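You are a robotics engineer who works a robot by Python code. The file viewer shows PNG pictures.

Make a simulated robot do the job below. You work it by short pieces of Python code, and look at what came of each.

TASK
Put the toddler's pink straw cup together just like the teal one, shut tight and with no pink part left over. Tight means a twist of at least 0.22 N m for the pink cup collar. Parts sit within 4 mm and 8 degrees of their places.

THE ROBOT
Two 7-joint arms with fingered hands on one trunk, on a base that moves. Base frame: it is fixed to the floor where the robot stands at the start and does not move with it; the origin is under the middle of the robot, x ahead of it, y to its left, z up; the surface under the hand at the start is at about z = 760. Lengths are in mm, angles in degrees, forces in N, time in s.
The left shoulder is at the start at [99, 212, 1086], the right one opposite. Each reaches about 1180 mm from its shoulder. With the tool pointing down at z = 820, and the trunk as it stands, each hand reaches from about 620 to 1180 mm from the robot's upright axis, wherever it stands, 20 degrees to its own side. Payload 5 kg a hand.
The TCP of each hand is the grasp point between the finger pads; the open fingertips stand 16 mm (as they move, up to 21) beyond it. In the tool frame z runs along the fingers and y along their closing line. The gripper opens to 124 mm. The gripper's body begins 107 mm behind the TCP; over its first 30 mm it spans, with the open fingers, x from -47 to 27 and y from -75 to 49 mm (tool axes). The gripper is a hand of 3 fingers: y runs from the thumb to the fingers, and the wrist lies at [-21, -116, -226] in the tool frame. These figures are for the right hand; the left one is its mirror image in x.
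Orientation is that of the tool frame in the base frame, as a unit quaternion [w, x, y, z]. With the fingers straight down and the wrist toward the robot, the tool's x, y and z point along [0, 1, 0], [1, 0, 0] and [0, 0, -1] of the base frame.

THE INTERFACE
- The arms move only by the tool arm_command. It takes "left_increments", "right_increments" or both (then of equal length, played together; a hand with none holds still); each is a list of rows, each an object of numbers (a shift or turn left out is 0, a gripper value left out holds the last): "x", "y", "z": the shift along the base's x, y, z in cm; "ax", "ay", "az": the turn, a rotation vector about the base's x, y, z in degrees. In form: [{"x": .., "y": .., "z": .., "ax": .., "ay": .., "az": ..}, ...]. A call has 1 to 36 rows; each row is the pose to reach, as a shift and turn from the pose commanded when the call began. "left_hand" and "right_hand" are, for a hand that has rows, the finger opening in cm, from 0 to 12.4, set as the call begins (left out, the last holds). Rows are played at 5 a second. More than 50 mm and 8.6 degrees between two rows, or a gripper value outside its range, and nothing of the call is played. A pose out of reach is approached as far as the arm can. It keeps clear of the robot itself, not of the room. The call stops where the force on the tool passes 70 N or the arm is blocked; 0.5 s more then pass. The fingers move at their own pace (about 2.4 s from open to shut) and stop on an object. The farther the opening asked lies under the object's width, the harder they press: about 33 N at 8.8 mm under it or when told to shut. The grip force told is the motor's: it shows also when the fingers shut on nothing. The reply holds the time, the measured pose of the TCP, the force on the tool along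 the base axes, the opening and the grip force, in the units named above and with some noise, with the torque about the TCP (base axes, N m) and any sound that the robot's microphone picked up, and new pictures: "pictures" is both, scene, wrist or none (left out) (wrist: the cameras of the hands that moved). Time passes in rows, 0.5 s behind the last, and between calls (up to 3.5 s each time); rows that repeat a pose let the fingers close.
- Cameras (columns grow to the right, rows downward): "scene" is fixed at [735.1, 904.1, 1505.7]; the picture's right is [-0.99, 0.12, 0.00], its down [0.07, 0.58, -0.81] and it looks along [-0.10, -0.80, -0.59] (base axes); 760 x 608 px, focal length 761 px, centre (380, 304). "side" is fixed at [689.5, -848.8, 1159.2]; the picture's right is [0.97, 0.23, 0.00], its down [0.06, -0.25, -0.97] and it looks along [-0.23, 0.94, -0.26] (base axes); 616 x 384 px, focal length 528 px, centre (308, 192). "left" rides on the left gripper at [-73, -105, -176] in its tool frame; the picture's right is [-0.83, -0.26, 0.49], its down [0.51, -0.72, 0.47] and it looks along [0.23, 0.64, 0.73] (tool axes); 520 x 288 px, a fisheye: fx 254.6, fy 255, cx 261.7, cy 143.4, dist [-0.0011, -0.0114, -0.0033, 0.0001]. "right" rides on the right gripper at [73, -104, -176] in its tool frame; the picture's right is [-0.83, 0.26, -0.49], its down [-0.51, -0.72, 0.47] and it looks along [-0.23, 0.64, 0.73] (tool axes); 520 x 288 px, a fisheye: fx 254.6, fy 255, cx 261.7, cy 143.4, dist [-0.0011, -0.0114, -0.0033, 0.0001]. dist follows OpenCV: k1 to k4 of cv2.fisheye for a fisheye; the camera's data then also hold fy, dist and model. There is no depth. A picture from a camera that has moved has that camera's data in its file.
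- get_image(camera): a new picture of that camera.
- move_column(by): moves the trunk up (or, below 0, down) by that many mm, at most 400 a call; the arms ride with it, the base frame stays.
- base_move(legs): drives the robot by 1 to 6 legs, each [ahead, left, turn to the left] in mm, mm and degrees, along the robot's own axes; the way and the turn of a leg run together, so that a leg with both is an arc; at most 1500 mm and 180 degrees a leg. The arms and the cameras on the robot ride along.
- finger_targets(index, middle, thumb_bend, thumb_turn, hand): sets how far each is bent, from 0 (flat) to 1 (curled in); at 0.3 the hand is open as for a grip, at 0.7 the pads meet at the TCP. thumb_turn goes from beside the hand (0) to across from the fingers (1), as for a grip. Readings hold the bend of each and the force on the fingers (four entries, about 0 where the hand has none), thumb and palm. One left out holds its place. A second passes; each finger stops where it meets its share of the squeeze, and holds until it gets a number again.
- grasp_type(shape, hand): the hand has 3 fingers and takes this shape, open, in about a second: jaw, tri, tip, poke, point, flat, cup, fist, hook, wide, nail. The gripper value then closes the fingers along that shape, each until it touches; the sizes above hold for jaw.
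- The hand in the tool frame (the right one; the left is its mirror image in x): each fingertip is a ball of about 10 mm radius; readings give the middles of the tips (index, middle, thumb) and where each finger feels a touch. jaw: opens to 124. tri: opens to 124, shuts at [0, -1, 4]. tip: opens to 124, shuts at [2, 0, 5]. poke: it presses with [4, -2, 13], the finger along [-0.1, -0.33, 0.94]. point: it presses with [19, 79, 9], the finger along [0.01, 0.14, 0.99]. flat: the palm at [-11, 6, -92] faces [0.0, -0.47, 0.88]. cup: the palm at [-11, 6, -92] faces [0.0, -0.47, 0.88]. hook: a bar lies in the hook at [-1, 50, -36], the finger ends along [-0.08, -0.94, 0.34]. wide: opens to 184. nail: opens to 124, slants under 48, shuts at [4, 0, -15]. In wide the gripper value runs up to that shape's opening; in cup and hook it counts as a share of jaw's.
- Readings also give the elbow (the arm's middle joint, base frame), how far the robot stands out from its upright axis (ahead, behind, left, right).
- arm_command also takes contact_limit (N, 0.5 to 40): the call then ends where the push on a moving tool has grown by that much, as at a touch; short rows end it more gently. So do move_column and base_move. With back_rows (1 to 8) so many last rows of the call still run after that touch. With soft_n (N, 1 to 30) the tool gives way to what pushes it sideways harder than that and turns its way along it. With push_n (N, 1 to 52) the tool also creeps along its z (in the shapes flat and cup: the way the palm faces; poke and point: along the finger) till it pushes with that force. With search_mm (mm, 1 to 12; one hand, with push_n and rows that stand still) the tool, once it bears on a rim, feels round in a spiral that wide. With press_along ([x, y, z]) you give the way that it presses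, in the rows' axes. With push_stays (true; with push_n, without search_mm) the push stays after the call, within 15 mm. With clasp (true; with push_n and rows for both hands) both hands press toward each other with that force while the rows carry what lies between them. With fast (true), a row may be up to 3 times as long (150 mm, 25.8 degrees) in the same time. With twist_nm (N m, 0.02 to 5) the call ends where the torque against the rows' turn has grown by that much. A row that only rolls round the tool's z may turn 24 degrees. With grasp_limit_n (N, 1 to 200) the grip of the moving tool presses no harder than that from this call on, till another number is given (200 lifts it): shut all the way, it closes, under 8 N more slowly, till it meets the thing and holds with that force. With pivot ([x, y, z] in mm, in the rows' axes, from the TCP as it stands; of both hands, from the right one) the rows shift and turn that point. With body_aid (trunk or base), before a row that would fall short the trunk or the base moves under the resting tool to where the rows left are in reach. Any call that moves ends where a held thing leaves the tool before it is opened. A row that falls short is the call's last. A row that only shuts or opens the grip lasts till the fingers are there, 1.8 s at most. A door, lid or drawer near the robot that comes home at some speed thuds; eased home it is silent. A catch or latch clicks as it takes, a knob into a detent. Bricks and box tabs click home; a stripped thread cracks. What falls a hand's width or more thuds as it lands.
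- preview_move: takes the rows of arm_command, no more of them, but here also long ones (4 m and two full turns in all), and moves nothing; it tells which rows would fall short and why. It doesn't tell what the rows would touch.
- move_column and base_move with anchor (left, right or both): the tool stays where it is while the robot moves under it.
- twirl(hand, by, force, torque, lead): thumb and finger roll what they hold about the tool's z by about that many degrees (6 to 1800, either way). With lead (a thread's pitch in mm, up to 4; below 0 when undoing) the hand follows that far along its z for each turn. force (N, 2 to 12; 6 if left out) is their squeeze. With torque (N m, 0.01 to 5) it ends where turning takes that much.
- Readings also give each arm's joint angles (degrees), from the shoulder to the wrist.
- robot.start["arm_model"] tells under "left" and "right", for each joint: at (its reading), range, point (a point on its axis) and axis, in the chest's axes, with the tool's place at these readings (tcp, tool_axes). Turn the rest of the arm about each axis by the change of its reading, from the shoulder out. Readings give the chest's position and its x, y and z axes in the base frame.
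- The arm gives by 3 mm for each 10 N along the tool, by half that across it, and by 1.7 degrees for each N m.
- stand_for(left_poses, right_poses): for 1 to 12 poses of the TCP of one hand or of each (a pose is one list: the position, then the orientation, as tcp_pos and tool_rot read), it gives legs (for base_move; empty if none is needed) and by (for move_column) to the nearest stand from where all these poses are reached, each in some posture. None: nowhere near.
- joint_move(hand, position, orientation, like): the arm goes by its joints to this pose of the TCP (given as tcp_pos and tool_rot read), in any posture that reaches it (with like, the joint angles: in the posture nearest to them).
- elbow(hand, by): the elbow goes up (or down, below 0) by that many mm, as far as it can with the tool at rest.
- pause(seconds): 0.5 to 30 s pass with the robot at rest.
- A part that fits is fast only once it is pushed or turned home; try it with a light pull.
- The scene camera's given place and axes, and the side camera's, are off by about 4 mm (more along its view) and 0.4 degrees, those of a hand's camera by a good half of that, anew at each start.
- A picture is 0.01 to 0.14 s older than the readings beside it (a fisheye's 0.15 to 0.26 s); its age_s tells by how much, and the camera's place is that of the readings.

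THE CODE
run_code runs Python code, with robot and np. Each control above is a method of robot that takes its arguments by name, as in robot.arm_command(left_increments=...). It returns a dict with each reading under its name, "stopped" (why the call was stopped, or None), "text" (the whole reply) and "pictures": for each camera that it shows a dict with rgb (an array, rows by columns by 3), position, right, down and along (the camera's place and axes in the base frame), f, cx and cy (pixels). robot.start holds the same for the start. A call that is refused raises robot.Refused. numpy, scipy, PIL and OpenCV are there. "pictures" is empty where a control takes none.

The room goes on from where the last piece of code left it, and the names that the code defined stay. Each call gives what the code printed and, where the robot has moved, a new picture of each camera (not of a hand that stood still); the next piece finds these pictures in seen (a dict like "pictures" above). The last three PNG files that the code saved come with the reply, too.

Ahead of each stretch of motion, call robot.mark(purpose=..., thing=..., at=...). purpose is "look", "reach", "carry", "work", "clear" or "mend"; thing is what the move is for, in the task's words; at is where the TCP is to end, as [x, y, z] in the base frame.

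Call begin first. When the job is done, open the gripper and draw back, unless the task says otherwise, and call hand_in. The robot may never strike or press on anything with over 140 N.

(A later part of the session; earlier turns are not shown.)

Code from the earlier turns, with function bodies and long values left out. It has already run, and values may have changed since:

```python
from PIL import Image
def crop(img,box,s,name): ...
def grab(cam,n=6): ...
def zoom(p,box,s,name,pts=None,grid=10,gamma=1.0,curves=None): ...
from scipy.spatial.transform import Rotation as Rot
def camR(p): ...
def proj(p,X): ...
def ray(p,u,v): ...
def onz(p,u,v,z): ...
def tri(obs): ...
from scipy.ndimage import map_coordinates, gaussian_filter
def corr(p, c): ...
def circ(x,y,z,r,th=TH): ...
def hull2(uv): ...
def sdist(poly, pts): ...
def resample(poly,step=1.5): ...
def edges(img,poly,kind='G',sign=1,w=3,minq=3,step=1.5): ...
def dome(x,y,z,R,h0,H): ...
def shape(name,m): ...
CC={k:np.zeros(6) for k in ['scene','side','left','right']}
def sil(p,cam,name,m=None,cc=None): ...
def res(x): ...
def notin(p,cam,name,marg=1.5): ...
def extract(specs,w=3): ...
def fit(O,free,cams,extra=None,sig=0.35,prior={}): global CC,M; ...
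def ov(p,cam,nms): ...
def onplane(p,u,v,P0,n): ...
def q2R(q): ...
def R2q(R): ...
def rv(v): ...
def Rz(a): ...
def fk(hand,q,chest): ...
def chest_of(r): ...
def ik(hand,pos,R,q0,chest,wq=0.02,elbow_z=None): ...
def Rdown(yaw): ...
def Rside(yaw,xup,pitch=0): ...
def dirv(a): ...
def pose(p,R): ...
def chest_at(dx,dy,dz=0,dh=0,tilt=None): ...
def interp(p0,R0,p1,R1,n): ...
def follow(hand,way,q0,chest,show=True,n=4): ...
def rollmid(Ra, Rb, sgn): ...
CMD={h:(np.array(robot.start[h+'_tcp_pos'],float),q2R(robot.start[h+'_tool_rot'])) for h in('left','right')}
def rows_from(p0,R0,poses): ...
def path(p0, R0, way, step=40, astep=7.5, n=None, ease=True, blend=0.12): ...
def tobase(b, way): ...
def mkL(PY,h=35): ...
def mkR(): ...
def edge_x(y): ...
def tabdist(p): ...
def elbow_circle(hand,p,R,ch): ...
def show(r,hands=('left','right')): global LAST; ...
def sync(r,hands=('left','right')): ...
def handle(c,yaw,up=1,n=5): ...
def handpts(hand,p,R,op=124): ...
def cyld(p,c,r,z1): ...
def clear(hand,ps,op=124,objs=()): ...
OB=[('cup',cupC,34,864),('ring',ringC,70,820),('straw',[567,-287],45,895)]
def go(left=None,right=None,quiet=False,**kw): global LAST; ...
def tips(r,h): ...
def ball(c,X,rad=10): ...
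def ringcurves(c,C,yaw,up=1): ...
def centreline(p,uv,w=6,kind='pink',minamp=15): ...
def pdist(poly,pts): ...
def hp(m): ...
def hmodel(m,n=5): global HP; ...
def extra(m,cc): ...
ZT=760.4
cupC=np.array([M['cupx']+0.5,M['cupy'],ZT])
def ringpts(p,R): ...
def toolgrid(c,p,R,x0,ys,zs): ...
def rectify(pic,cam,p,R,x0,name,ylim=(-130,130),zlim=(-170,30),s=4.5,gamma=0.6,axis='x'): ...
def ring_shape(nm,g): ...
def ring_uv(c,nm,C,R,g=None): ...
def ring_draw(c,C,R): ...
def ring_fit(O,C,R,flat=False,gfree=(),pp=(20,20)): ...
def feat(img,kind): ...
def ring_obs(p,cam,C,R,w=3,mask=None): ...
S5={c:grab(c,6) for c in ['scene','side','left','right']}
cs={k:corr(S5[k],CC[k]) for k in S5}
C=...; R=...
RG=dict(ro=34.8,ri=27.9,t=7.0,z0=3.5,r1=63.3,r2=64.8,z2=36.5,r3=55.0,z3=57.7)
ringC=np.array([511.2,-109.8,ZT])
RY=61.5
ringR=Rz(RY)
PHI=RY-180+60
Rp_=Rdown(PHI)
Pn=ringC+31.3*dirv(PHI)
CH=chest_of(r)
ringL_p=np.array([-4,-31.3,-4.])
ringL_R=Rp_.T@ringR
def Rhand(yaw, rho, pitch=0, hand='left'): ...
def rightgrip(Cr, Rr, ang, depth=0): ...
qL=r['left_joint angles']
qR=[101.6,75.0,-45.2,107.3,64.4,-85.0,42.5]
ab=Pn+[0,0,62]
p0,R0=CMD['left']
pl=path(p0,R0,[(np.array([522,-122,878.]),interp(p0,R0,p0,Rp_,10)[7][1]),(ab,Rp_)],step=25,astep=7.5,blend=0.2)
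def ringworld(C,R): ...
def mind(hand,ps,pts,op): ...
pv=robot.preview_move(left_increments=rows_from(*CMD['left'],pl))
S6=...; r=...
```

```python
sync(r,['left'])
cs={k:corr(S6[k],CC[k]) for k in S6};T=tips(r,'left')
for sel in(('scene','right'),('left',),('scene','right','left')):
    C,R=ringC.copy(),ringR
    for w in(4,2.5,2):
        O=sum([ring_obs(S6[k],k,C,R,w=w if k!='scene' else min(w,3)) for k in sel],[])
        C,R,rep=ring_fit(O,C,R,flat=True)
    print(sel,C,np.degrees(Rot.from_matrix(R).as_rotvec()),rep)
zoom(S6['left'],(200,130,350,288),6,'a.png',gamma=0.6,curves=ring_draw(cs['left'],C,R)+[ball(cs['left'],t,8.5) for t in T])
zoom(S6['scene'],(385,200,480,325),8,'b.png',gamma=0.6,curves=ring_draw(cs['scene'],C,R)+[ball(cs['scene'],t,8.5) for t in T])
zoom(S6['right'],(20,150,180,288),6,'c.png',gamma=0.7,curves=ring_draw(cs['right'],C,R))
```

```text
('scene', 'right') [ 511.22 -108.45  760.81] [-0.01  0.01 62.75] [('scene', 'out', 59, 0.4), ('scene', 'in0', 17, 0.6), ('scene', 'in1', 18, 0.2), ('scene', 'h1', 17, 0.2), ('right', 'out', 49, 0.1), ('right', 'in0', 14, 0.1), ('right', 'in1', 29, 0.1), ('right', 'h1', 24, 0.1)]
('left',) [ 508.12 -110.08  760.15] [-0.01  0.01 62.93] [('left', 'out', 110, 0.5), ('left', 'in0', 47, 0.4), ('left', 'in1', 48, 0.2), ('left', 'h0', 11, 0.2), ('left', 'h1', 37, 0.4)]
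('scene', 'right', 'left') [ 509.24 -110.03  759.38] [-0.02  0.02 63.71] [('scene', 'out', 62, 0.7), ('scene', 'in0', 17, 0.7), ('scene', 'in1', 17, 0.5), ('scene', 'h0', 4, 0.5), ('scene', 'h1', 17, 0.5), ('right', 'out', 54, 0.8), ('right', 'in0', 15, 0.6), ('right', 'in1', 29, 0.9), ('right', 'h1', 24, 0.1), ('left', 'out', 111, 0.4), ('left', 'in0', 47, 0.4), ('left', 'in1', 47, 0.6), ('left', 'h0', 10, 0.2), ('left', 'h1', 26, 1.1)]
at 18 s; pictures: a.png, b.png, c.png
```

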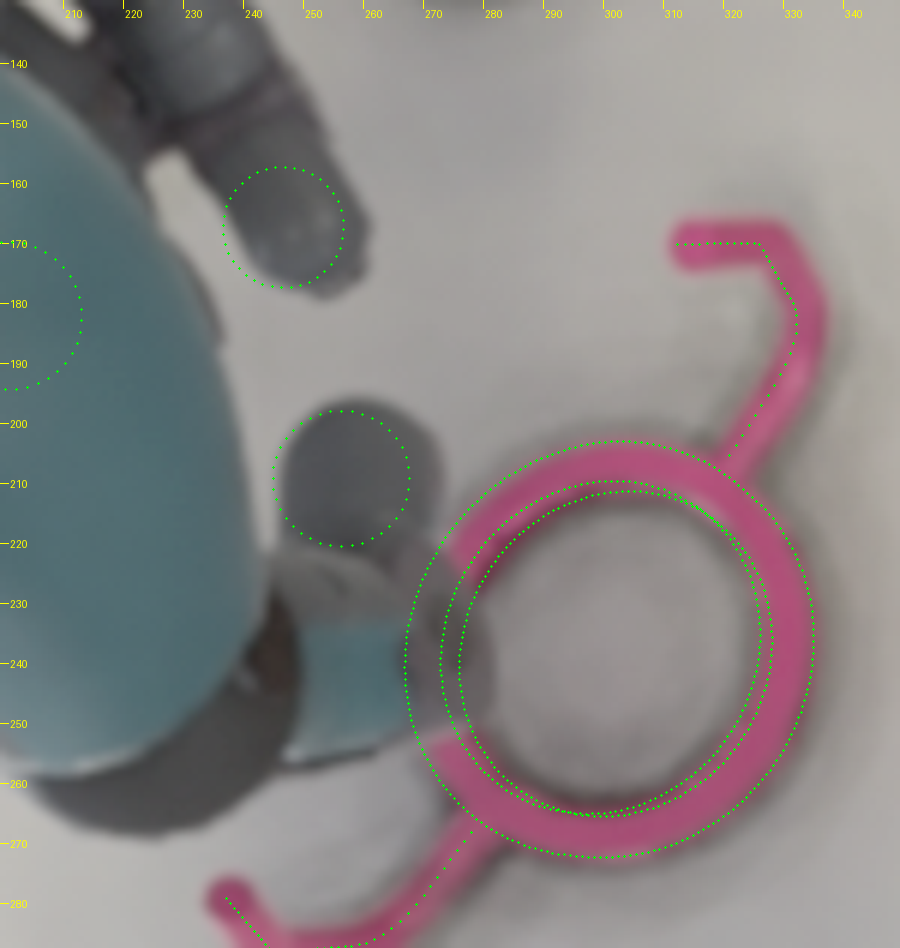

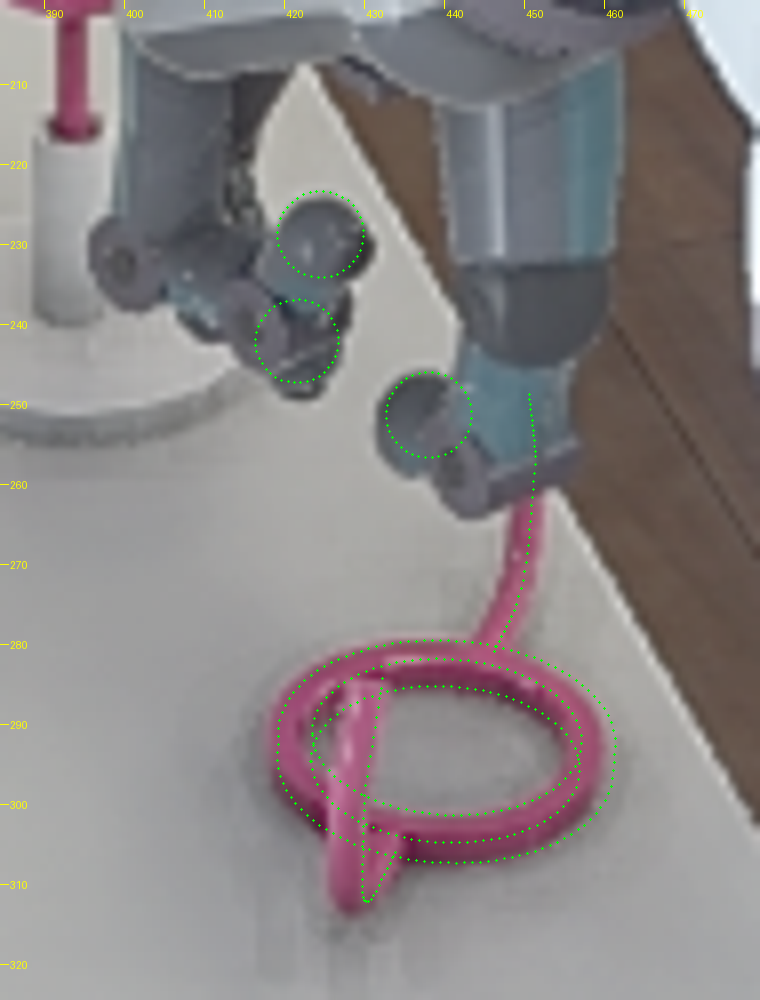

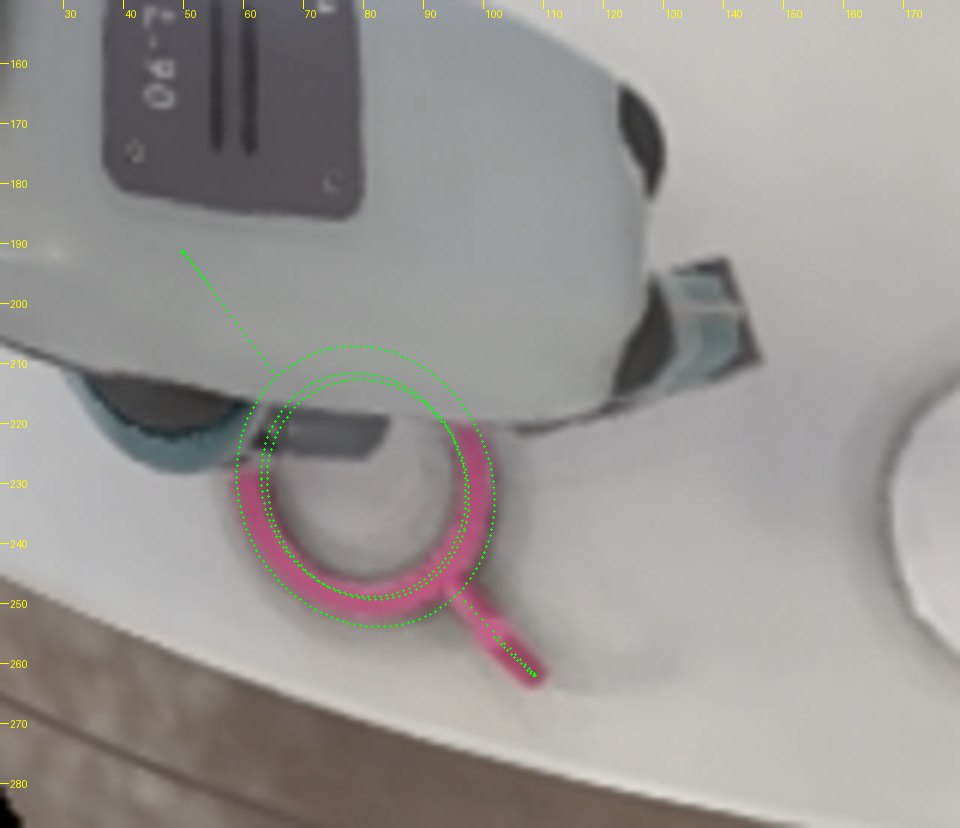

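```python
pL=np.array(r['left_tcp_pos']);RL=q2R(r['left_tool_rot'])
def intool(c,u,v,x0): return RL.T@(onplane(c,u,v,pL+RL[:,0]*x0,RL[:,0])-pL)
for x0 in(8,10,12): print('thumb IP cap (scene)',intool(cs['scene'],442.2,259.7,x0))
for x0 in(-18,-15): print('thumb IP cap (left)',intool(cs['left'],275,238,x0))
rectify(S6['left'],'left',pL,RL,-4,'a.png',ylim=(-80,70),zlim=(-70,20),s=7)
rectify(S6['scene'],'scene',pL,RL,-4,'b.png',ylim=(-100,90),zlim=(-70,30),s=6)
zoom(S6['side'],(280,215,365,310),10,'c.png',gamma=0.55,curves=[ball(cs['side'],t,8.5) for t in T])
```

```text
thumb IP cap (scene) [  8.   -43.46 -17.24]
thumb IP cap (scene) [ 10.   -45.52 -19.11]
thumb IP cap (scene) [ 12.   -47.58 -20.98]
thumb IP cap (left) [-18.   -54.6  -34.94]
thumb IP cap (left) [-15.   -51.91 -27.57]
at 18 s; pictures: a.png, b.png, c.png
```

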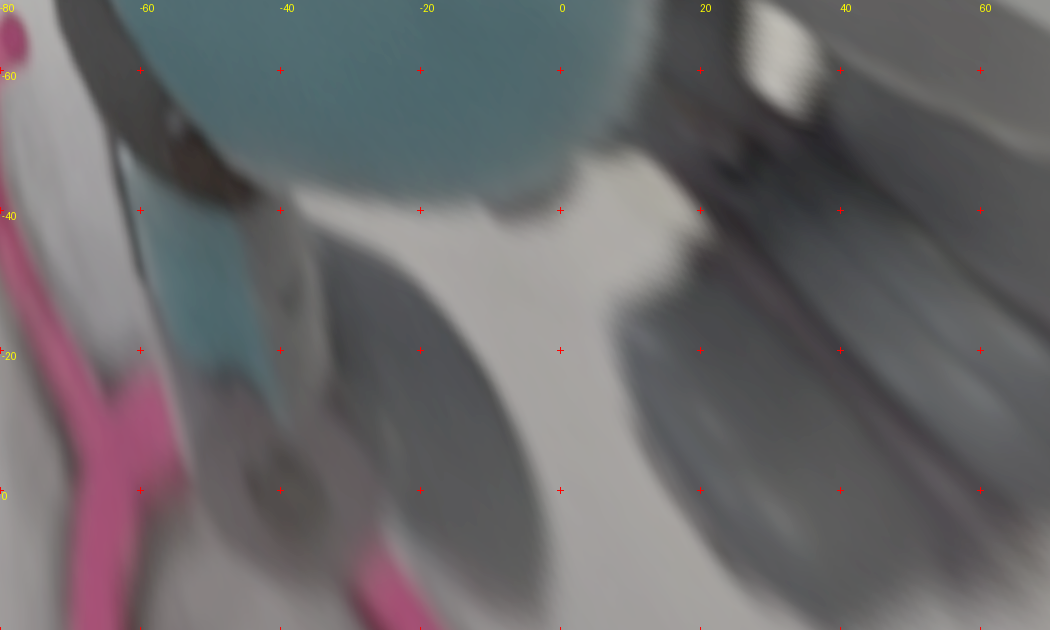

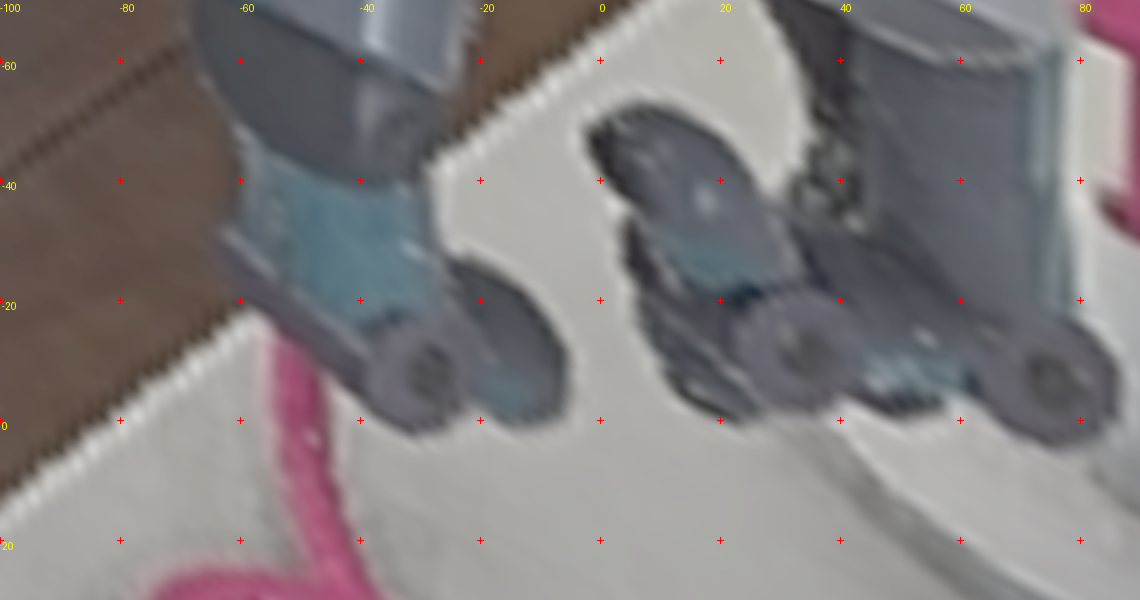

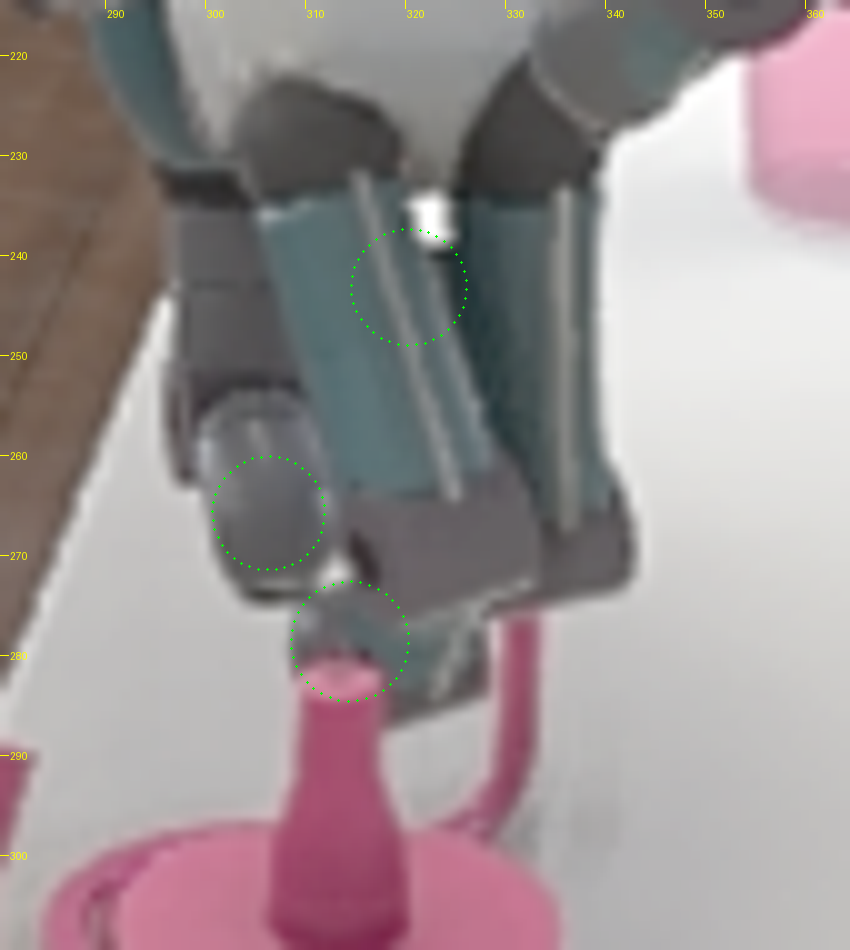

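```python
P1=np.array([530.2,-134.0,ZT+1.5])
pl=path(*CMD['left'],[(P1,Rp_)],step=16)
r=go(left=pl,quiet=True);print(r['stopped'],r['left_contact_force'],r['left_finger forces'])
r=go(left=[CMD['left']]*5,push_n=3)
S7={c:grab(c,4) for c in ['scene','left']};cs={k:corr(S7[k],CC[k]) for k in S7}
zoom(S7['left'],(200,110,350,270),6,'a.png',gamma=0.6)
zoom(S7['scene'],(385,230,480,325),9,'b.png',gamma=0.6,curves=ring_draw(cs['scene'],np.array([511.2,-108.5,760.8]),Rz(62.7)))
```

```text
left meas-cmd [-1.4 -1.9  0.1] [-0.08 -0.14  0.08]
None [-0.2, 0.2, -0.1] [0.0, 0.0, 0.0, 0.0, 0.0, 0.0]
left meas-cmd [-1.4 -1.2 -6.1] [-0.19 -0.17  0.08]
  (synced)
stopped: None t 21.2
   left_tcp_pos: [528.8, -135.2, 755.8]
   left_tool_rot: [0.002, 0.962, 0.272, 0.001]
   left_contact_force: [-0.1, -0.3, 0.0]
   left_mean force: [-0.01, -0.2, 0.07]
   left_torque: [-0.06, -0.02, 0.0]
   left_width: 19.6
   left_grasp_force: 0.1
   left_shape: nail
   left_bend: [0.72, 0.93, 0.5, 1.0]
   left_finger forces: [0.0, 0.0, 0.0, 0.0, 0.0, 0.0]
   left_fingertips: [[-4.6, 20.3, -13.9], [12.7, -4.5, -57.4], [-3.6, -21.0, -17.0]]
   left_joint angles: [100.2, -1.1, -69.7, 81.2, 54.7, -67.8, 8.8]
   left_elbow: [286.8, 361.8, 888.1]
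   left joints allow a turn about the tool's z of: [90.0, -120.0]
   robot x, y, heading: [-223.7, 127.4, 6.7]
   chest position: [-140.6, 139.1, 1097.7]
at 21 s; pictures: scene, left, side, a.png, b.png
```

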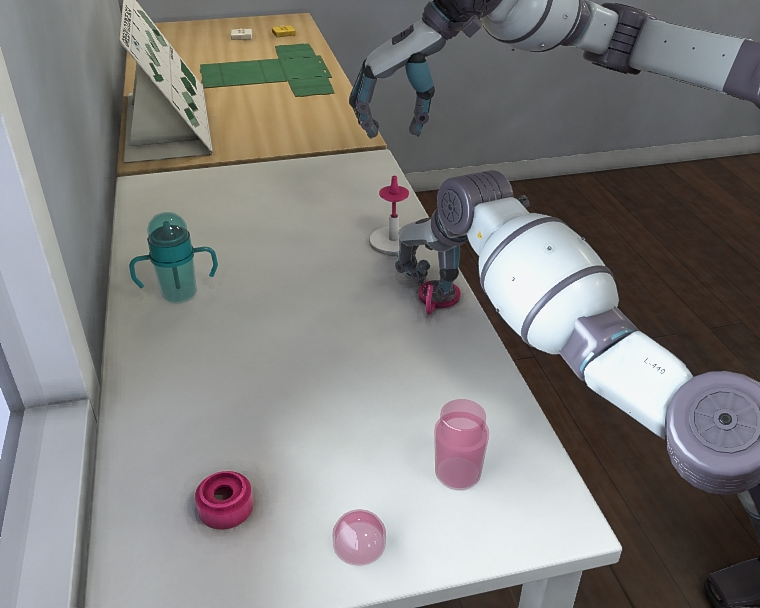

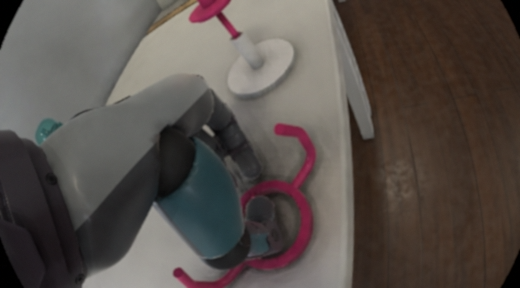

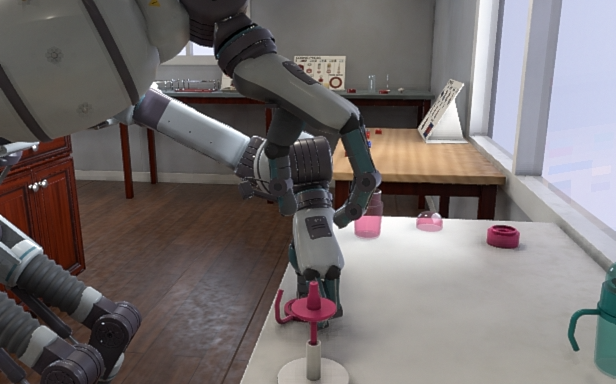

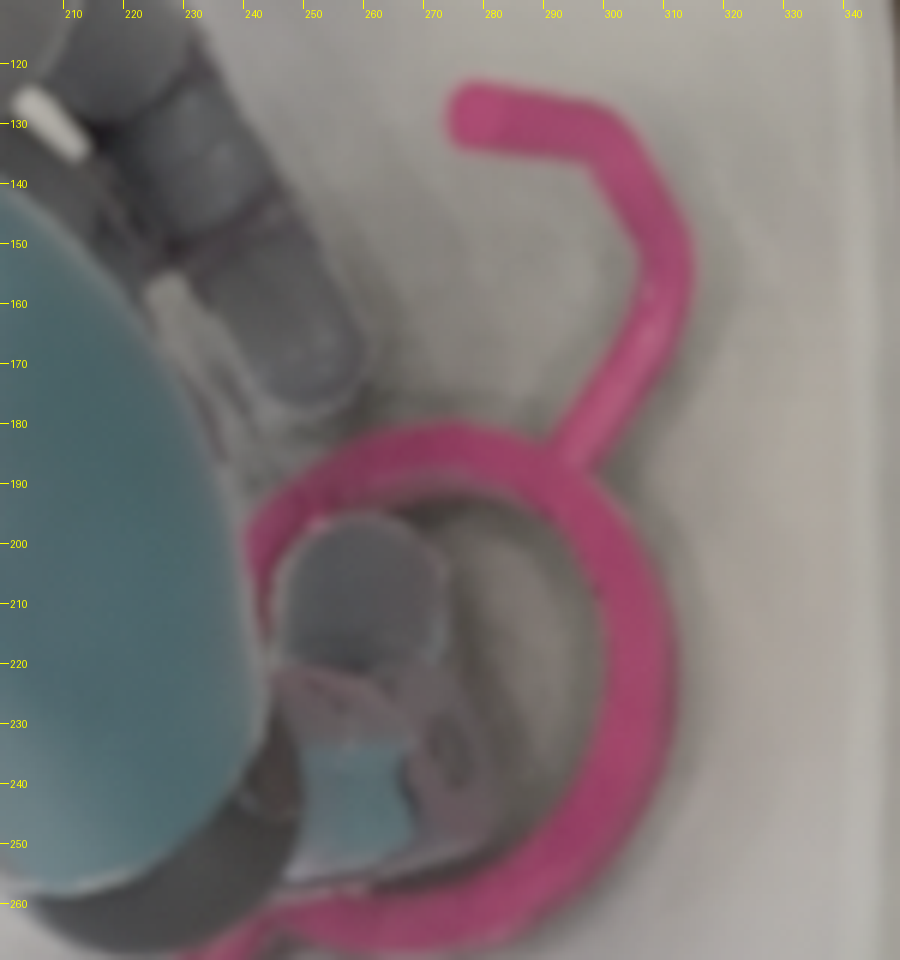

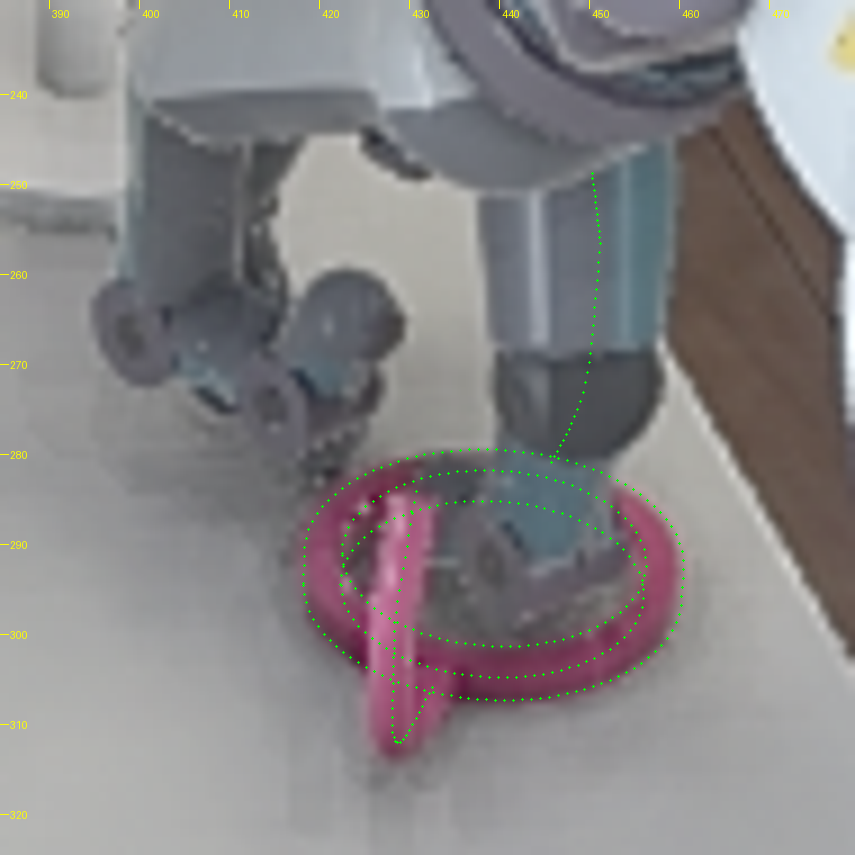

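```python
r=go(left=[CMD['left']]*6,push_n=3,quiet=True);print(r['left_tcp_pos'],r['left_contact_force'],r['left_mean force'],r['left_finger forces'],r.get('left_touch'))
if r['left_contact_force'][2]>1.2:
    r=go(left=[CMD['left']]*5,push_n=3,left_hand=0.0,grasp_limit_n=5)
S7={c:grab(c,4) for c in ['scene','left']};cs={k:corr(S7[k],CC[k]) for k in S7}
zoom(S7['left'],(200,110,350,270),6,'a.png',gamma=0.6)
```

```text
left meas-cmd [-0.2  0.8 -1. ] [-0.03  0.11 -0.11]
  (synced)
[528.6, -134.4, 754.8] [0.9, 0.7, 3.4] [0.43, -0.13, 2.51] [3.6, 0.0, 0.1, 0.0, 0.0, 0.1] [[-10.5, 14.7, -4.9], None, None]
left meas-cmd [-0.6  0.  -0.2] [ 0.11  0.03 -0.  ]
  (synced)
stopped: None t 24.8
   left_tcp_pos: [528.0, -134.4, 754.6]
   left_tool_rot: [0.001, 0.962, 0.271, 0.0]
   left_contact_force: [0.4, -1.0, 4.1]
   left_mean force: [0.07, -0.23, 2.49]
   left_torque: [-0.03, 0.03, 0.01]
   left_width: 3.1
   left_grasp_force: 4.6
   left_shape: nail
   left_bend: [0.75, 0.99, 0.51, 1.0]
   left_finger forces: [5.6, 0.0, 0.0, 0.0, 3.2, 0.1]
   left_fingertips: [[-6.9, 10.3, -15.0], [12.2, -5.7, -66.6], [-3.0, -12.7, -16.4]]
   left_touch: [[-6.2, 3.8, -7.6], -, [-3.8, -5.4, -11.2]]
   left_joint angles: [100.0, -1.1, -69.7, 81.2, 54.6, -67.7, 8.7]
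   left_elbow: [289.4, 360.9, 886.3]
   left joints allow a turn about the tool's z of: [90.0, -120.0]
   robot x, y, heading: [-223.7, 127.4, 6.7]
   chest position: [-140.8, 139.2, 1097.7]
at 25 s; pictures: scene, left, side, a.png
```

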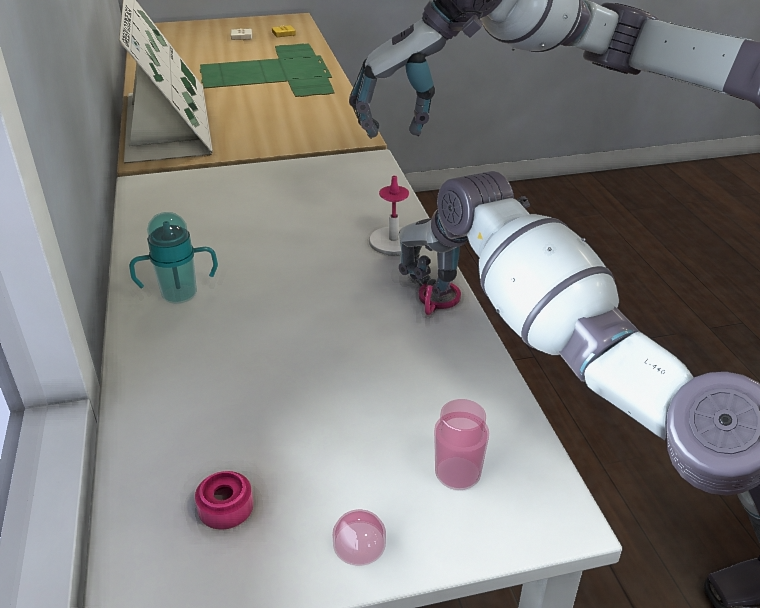

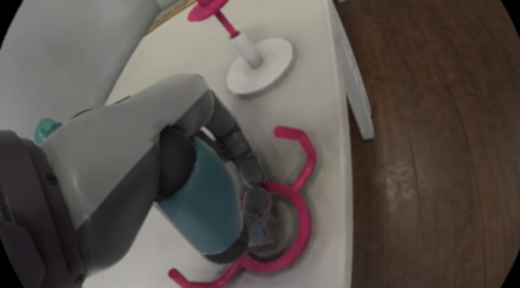

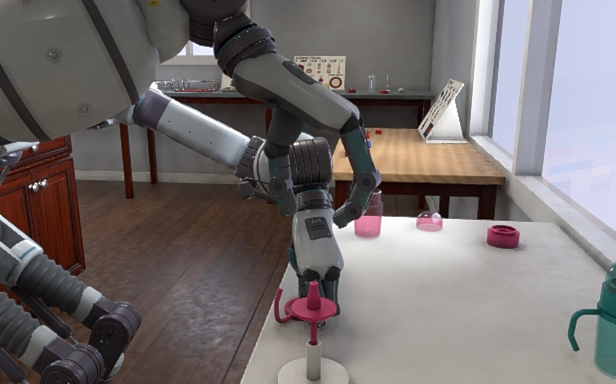

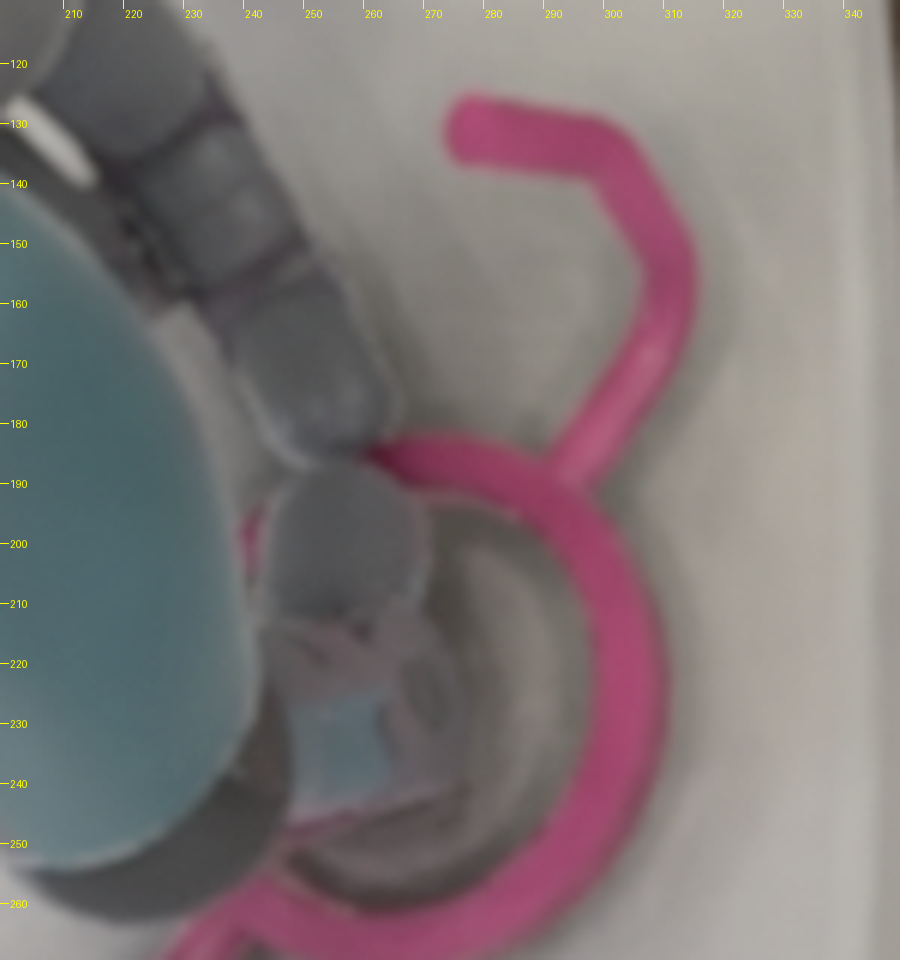

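```python
ZT=759.8
p0=CMD['left'][0].copy();CMD['left']=(p0,Rp_)
r=go(left=[(p0+[0,0,z],Rp_) for z in(3,9,16,22,25)])
S8={c:grab(c,4) for c in ['scene','left','side']};cs={k:corr(S8[k],CC[k]) for k in S8}
zoom(S8['left'],(160,110,350,288),5,'a.png',gamma=0.6)
zoom(S8['scene'],(385,220,480,325),9,'b.png',gamma=0.6)
```

```text
left meas-cmd [ 1.5  0.6 -1.4] [-0.08 -0.14 -0.03]
stopped: None t 26.3
   left_tcp_pos: [529.5, -133.8, 778.2]
   left_tool_rot: [0.001, 0.962, 0.271, 0.001]
   left_contact_force: [-1.2, -0.2, 0.1]
   left_torque: [-0.02, 0.01, -0.02]
   left_width: 1.5
   left_grasp_force: 5.4
   left_shape: nail
   left_bend: [0.75, 0.99, 0.51, 1.0]
   left_finger forces: [3.0, 0.0, 0.0, 0.1, 3.0, 0.0]
   left_fingertips: [[-5.6, 9.5, -14.9], [13.1, -4.6, -67.1], [-3.0, -12.7, -16.4]]
   left_touch: [[-1.5, 1.7, -7.2], -, [0.4, -4.5, -7.3]]
   left_joint angles: [101.3, -1.2, -68.6, 81.9, 55.3, -69.5, 9.2]
   left_elbow: [292.6, 360.9, 897.8]
   left joints allow a turn about the tool's z of: [90.0, -120.0]
   robot x, y, heading: [-223.7, 127.4, 6.7]
   chest position: [-140.6, 139.0, 1097.7]
at 26 s; pictures: scene, left, side, a.png, b.png
```

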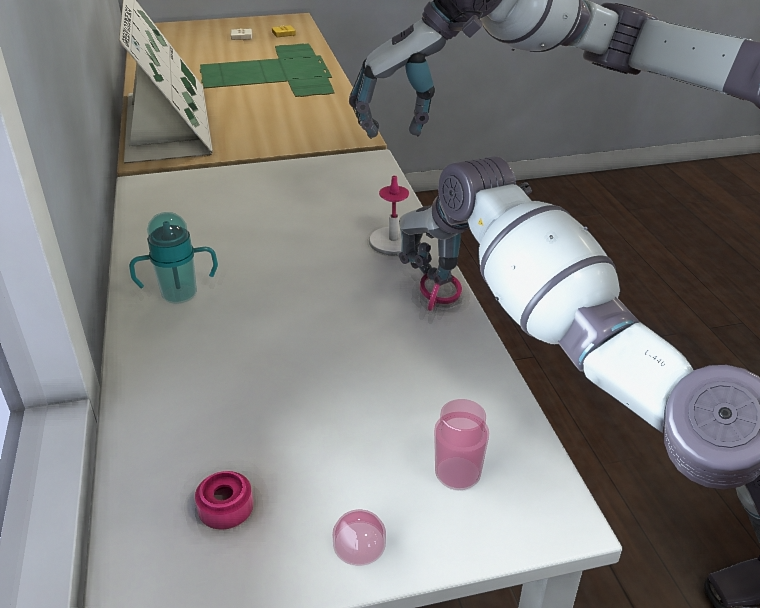

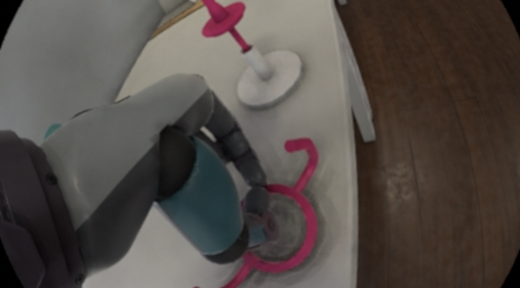

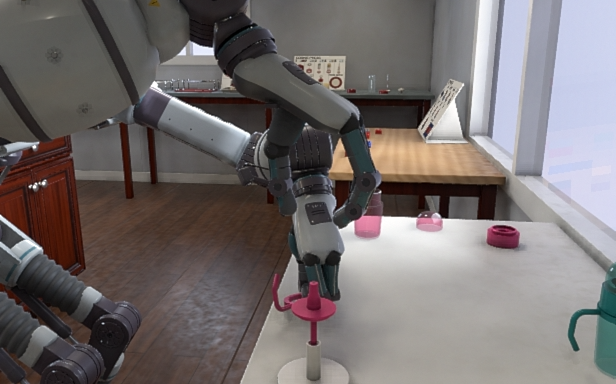

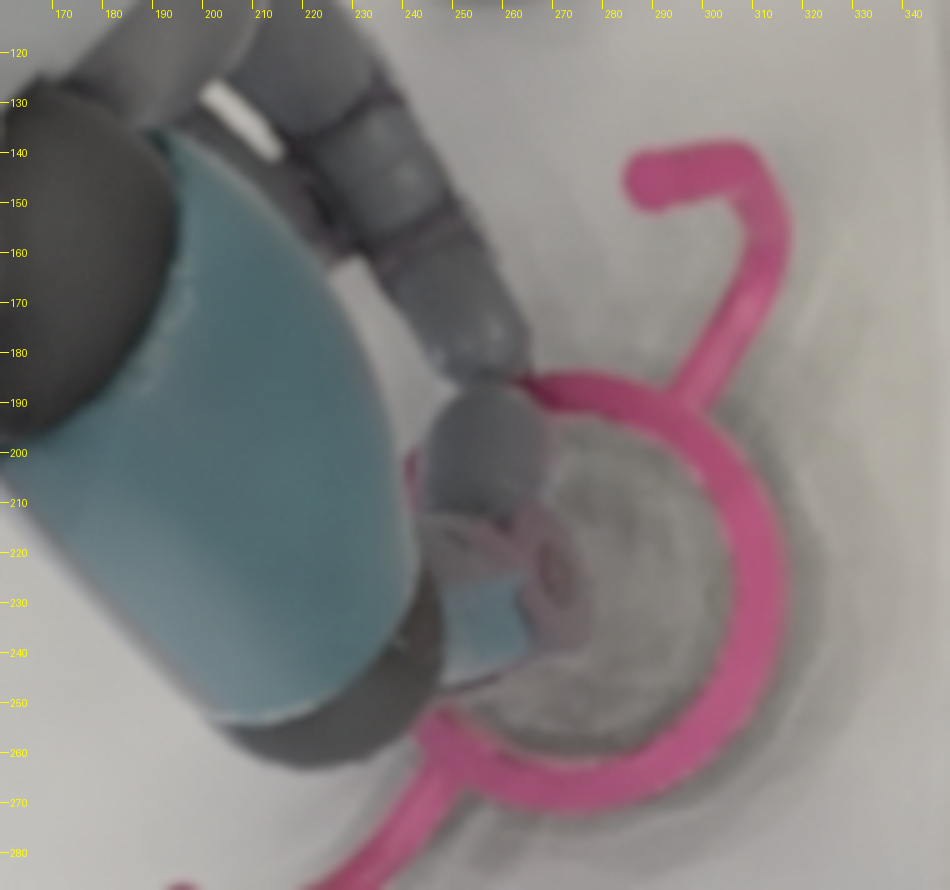

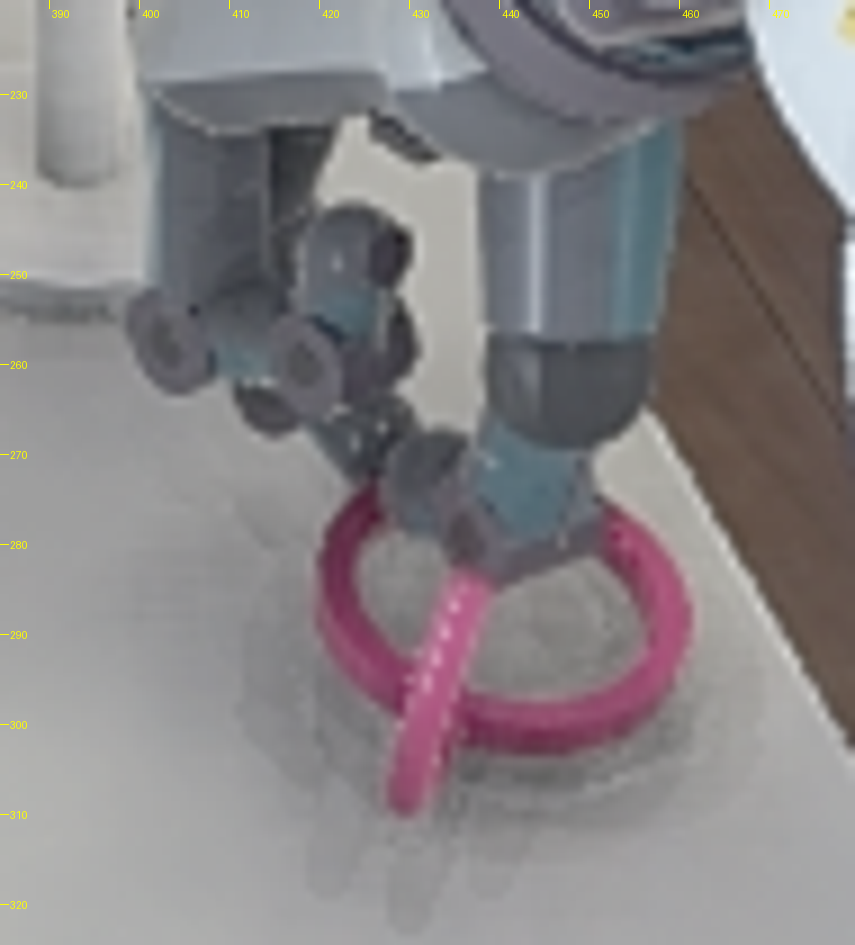

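```python
def fitring(S,sel,C,R,ws=(7,5,3,2),verbose=True):
    for w in ws:
        O=sum([ring_obs(S[k],k,C,R,w=w if k in('left','right') else min(w,3.5)) for k in sel],[])
        C,R,rep=ring_fit(O,C,R)
    if verbose: print(sel,'C',C,'axis',R[:,2],'hx',R[:,0],rep)
    return C,R
pL=np.array(r['left_tcp_pos']);RL=q2R(r['left_tool_rot'])
Rg=rv(RL[:,0]*-15)@Rz(62.7)
print(Rg[:,2])
if Rg[:,2]@RL[:,1]>0: Rg=rv(RL[:,0]*15)@Rz(62.7)
W=pL+RL@np.array([-1,-1.4,-7.2]);Cg=W-Rg@(31.3*dirv(-121)+[0,0,3])
C,R=fitring(S8,('scene','left'),Cg,Rg)
print('lowest',ringworld(C,R)[:,2].min()-ZT,'tilt',np.degrees(np.arccos(R[2,2])))
for t in r['left_touch']:
    if t: q=R.T@(pL+RL@np.array(t)-C);print('touch r,z,ang',np.hypot(q[0],q[1]),q[2],np.degrees(np.arctan2(q[1],q[0])))
zoom(S8['left'],(160,110,350,288),5,'a.png',gamma=0.6,curves=ring_draw(cs['left'],C,R))
zoom(S8['scene'],(405,255,480,325),9,'b.png',gamma=0.6,curves=ring_draw(cs['scene'],C,R))
```

```text
[-0.14  0.22  0.97]
('scene', 'left') C [ 509.21 -109.33  772.96] axis [-0.11  0.15  0.98] hx [ 0.46  0.88 -0.09] [('scene', 'out', 53, 0.6), ('scene', 'in0', 14, 0.7), ('scene', 'in1', 21, 0.4), ('scene', 'h0', 8, 0.3), ('left', 'out', 111, 0.4), ('left', 'in0', 36, 0.6), ('left', 'in1', 57, 0.4), ('left', 'h0', 8, 0.2), ('left', 'h1', 29, 0.5)]
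lowest 6.579413623080768 tilt 10.89957646282347
touch r,z,ang 35.03881227385917 5.926254553940572 -116.4113384505652
touch r,z,ang 29.26209796358426 7.157935995007593 -111.61777866119289
at 26 s; pictures: a.png, b.png
```

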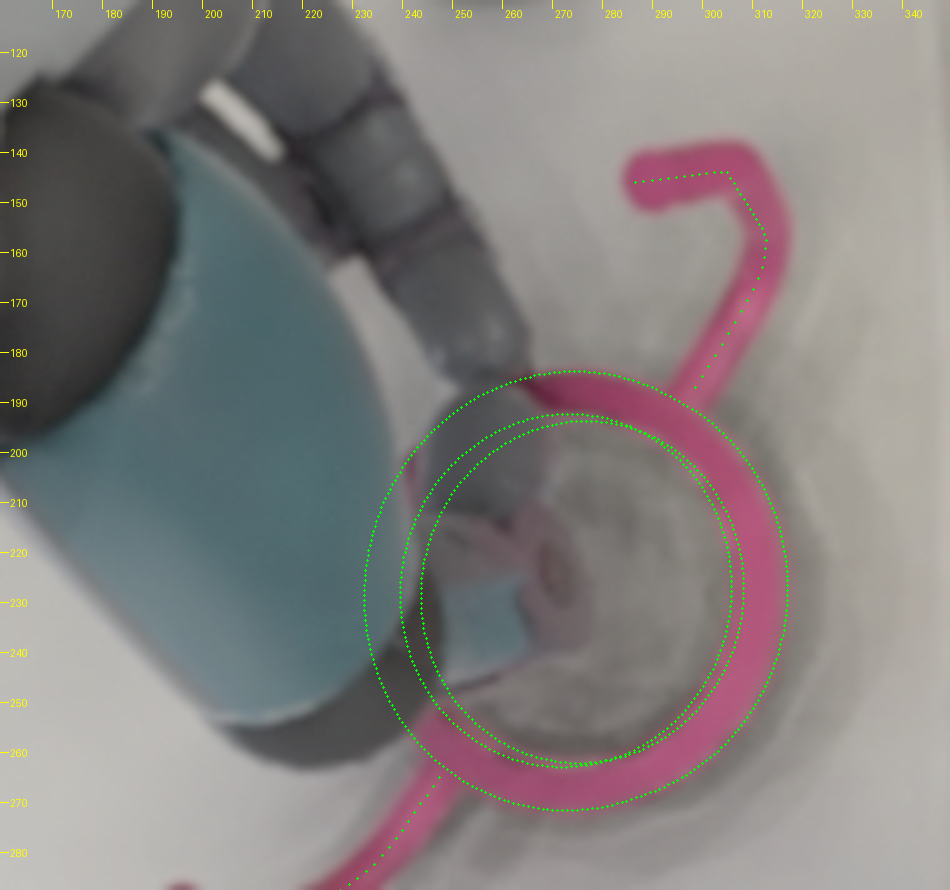

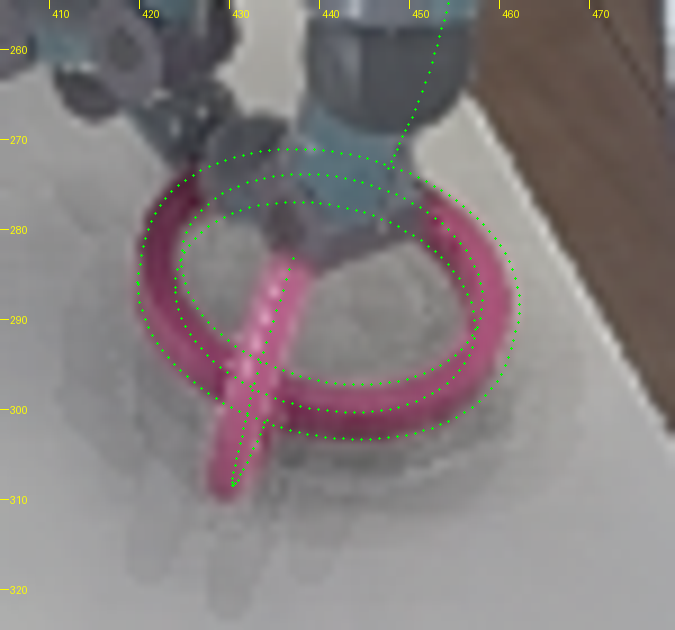

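```python
def rel(C,R,r,h='left'):
    p=np.array(r[h+'_tcp_pos']);Rt=q2R(r[h+'_tool_rot']);return Rt.T@(C-p),Rt.T@R
c8,r8=rel(C,R,r);print('S8',c8,r8[:,2],r8[:,0])
C7,R7=fitring(S7,('scene','left'),np.array([509.5,-108.5,760]),Rz(62.7),ws=(4,3,2))
r=robot.pause(seconds=2.0);show(r,['left'])
S9={c:grab(c,4) for c in ['scene','left']};cs={k:corr(S9[k],CC[k]) for k in S9}
C9,R9=fitring(S9,('scene','left'),C,R);c9,r9=rel(C9,R9,r);print('S9',c9,r9[:,2],r9[:,0])
a=zoom(S8['left'],(220,120,330,288),5,None,gamma=0.6);b=zoom(S9['left'],(220,120,330,288),5,None,gamma=0.6)
Image.fromarray(np.hstack([np.array(a),np.array(b)])).save('a.png')
```

```text
S8 [ -4.54 -31.48   5.16] [-0.01 -0.19 -0.98] [ 0.85 -0.52  0.09]
('scene', 'left') C [ 508.4  -108.68  760.41] axis [-0.    0.02  1.  ] hx [ 0.49  0.87 -0.01] [('scene', 'out', 51, 0.9), ('scene', 'in0', 8, 0.7), ('scene', 'in1', 19, 0.7), ('left', 'out', 113, 0.6), ('left', 'in0', 26, 0.6), ('left', 'in1', 61, 0.1), ('left', 'h0', 14, 0.3), ('left', 'h1', 38, 0.6)]
stopped: None t 28.3
   left_tcp_pos: [529.4, -133.8, 778.4]
   left_tool_rot: [0.001, 0.962, 0.271, 0.001]
   left_contact_force: [0.8, -0.8, 0.1]
   left_mean force: [-0.06, 0.1, -0.13]
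   left_torque: [0.02, 0.0, -0.01]
   left_width: 1.7
   left_grasp_force: 5.1
   left_shape: nail
   left_bend: [0.75, 0.99, 0.51, 1.0]
   left_finger forces: [3.1, 0.0, 0.0, 0.1, 3.6, 0.1]
   left_fingertips: [[-6.5, 8.3, -15.5], [13.1, -4.6, -67.1], [-3.4, -12.7, -15.9]]
   left_touch: [[-0.2, 0.8, -7.2], -, [-0.8, -4.4, -7.3]]
   left_joint angles: [101.3, -1.2, -68.6, 81.9, 55.4, -69.5, 9.2]
   left_elbow: [293.4, 362.0, 895.9]
   robot x, y, heading: [-223.7, 127.4, 6.7]
   chest position: [-140.6, 139.1, 1097.7]
('scene', 'left') C [ 509.93 -109.38  771.93] axis [-0.15  0.13  0.98] hx [ 0.44  0.9  -0.05] [('scene', 'out', 54, 0.6), ('scene', 'in0', 13, 0.5), ('scene', 'in1', 23, 0.9), ('scene', 'h0', 10, 0.1), ('left', 'out', 110, 0.4), ('left', 'in0', 39, 0.6), ('left', 'in1', 54, 0.3), ('left', 'h0', 7, 0.1), ('left', 'h1', 26, 0.4)]
S9 [ -3.87 -31.01   6.38] [-0.06 -0.19 -0.98] [ 0.84 -0.53  0.05]
at 28 s; pictures: scene, side, a.png
```

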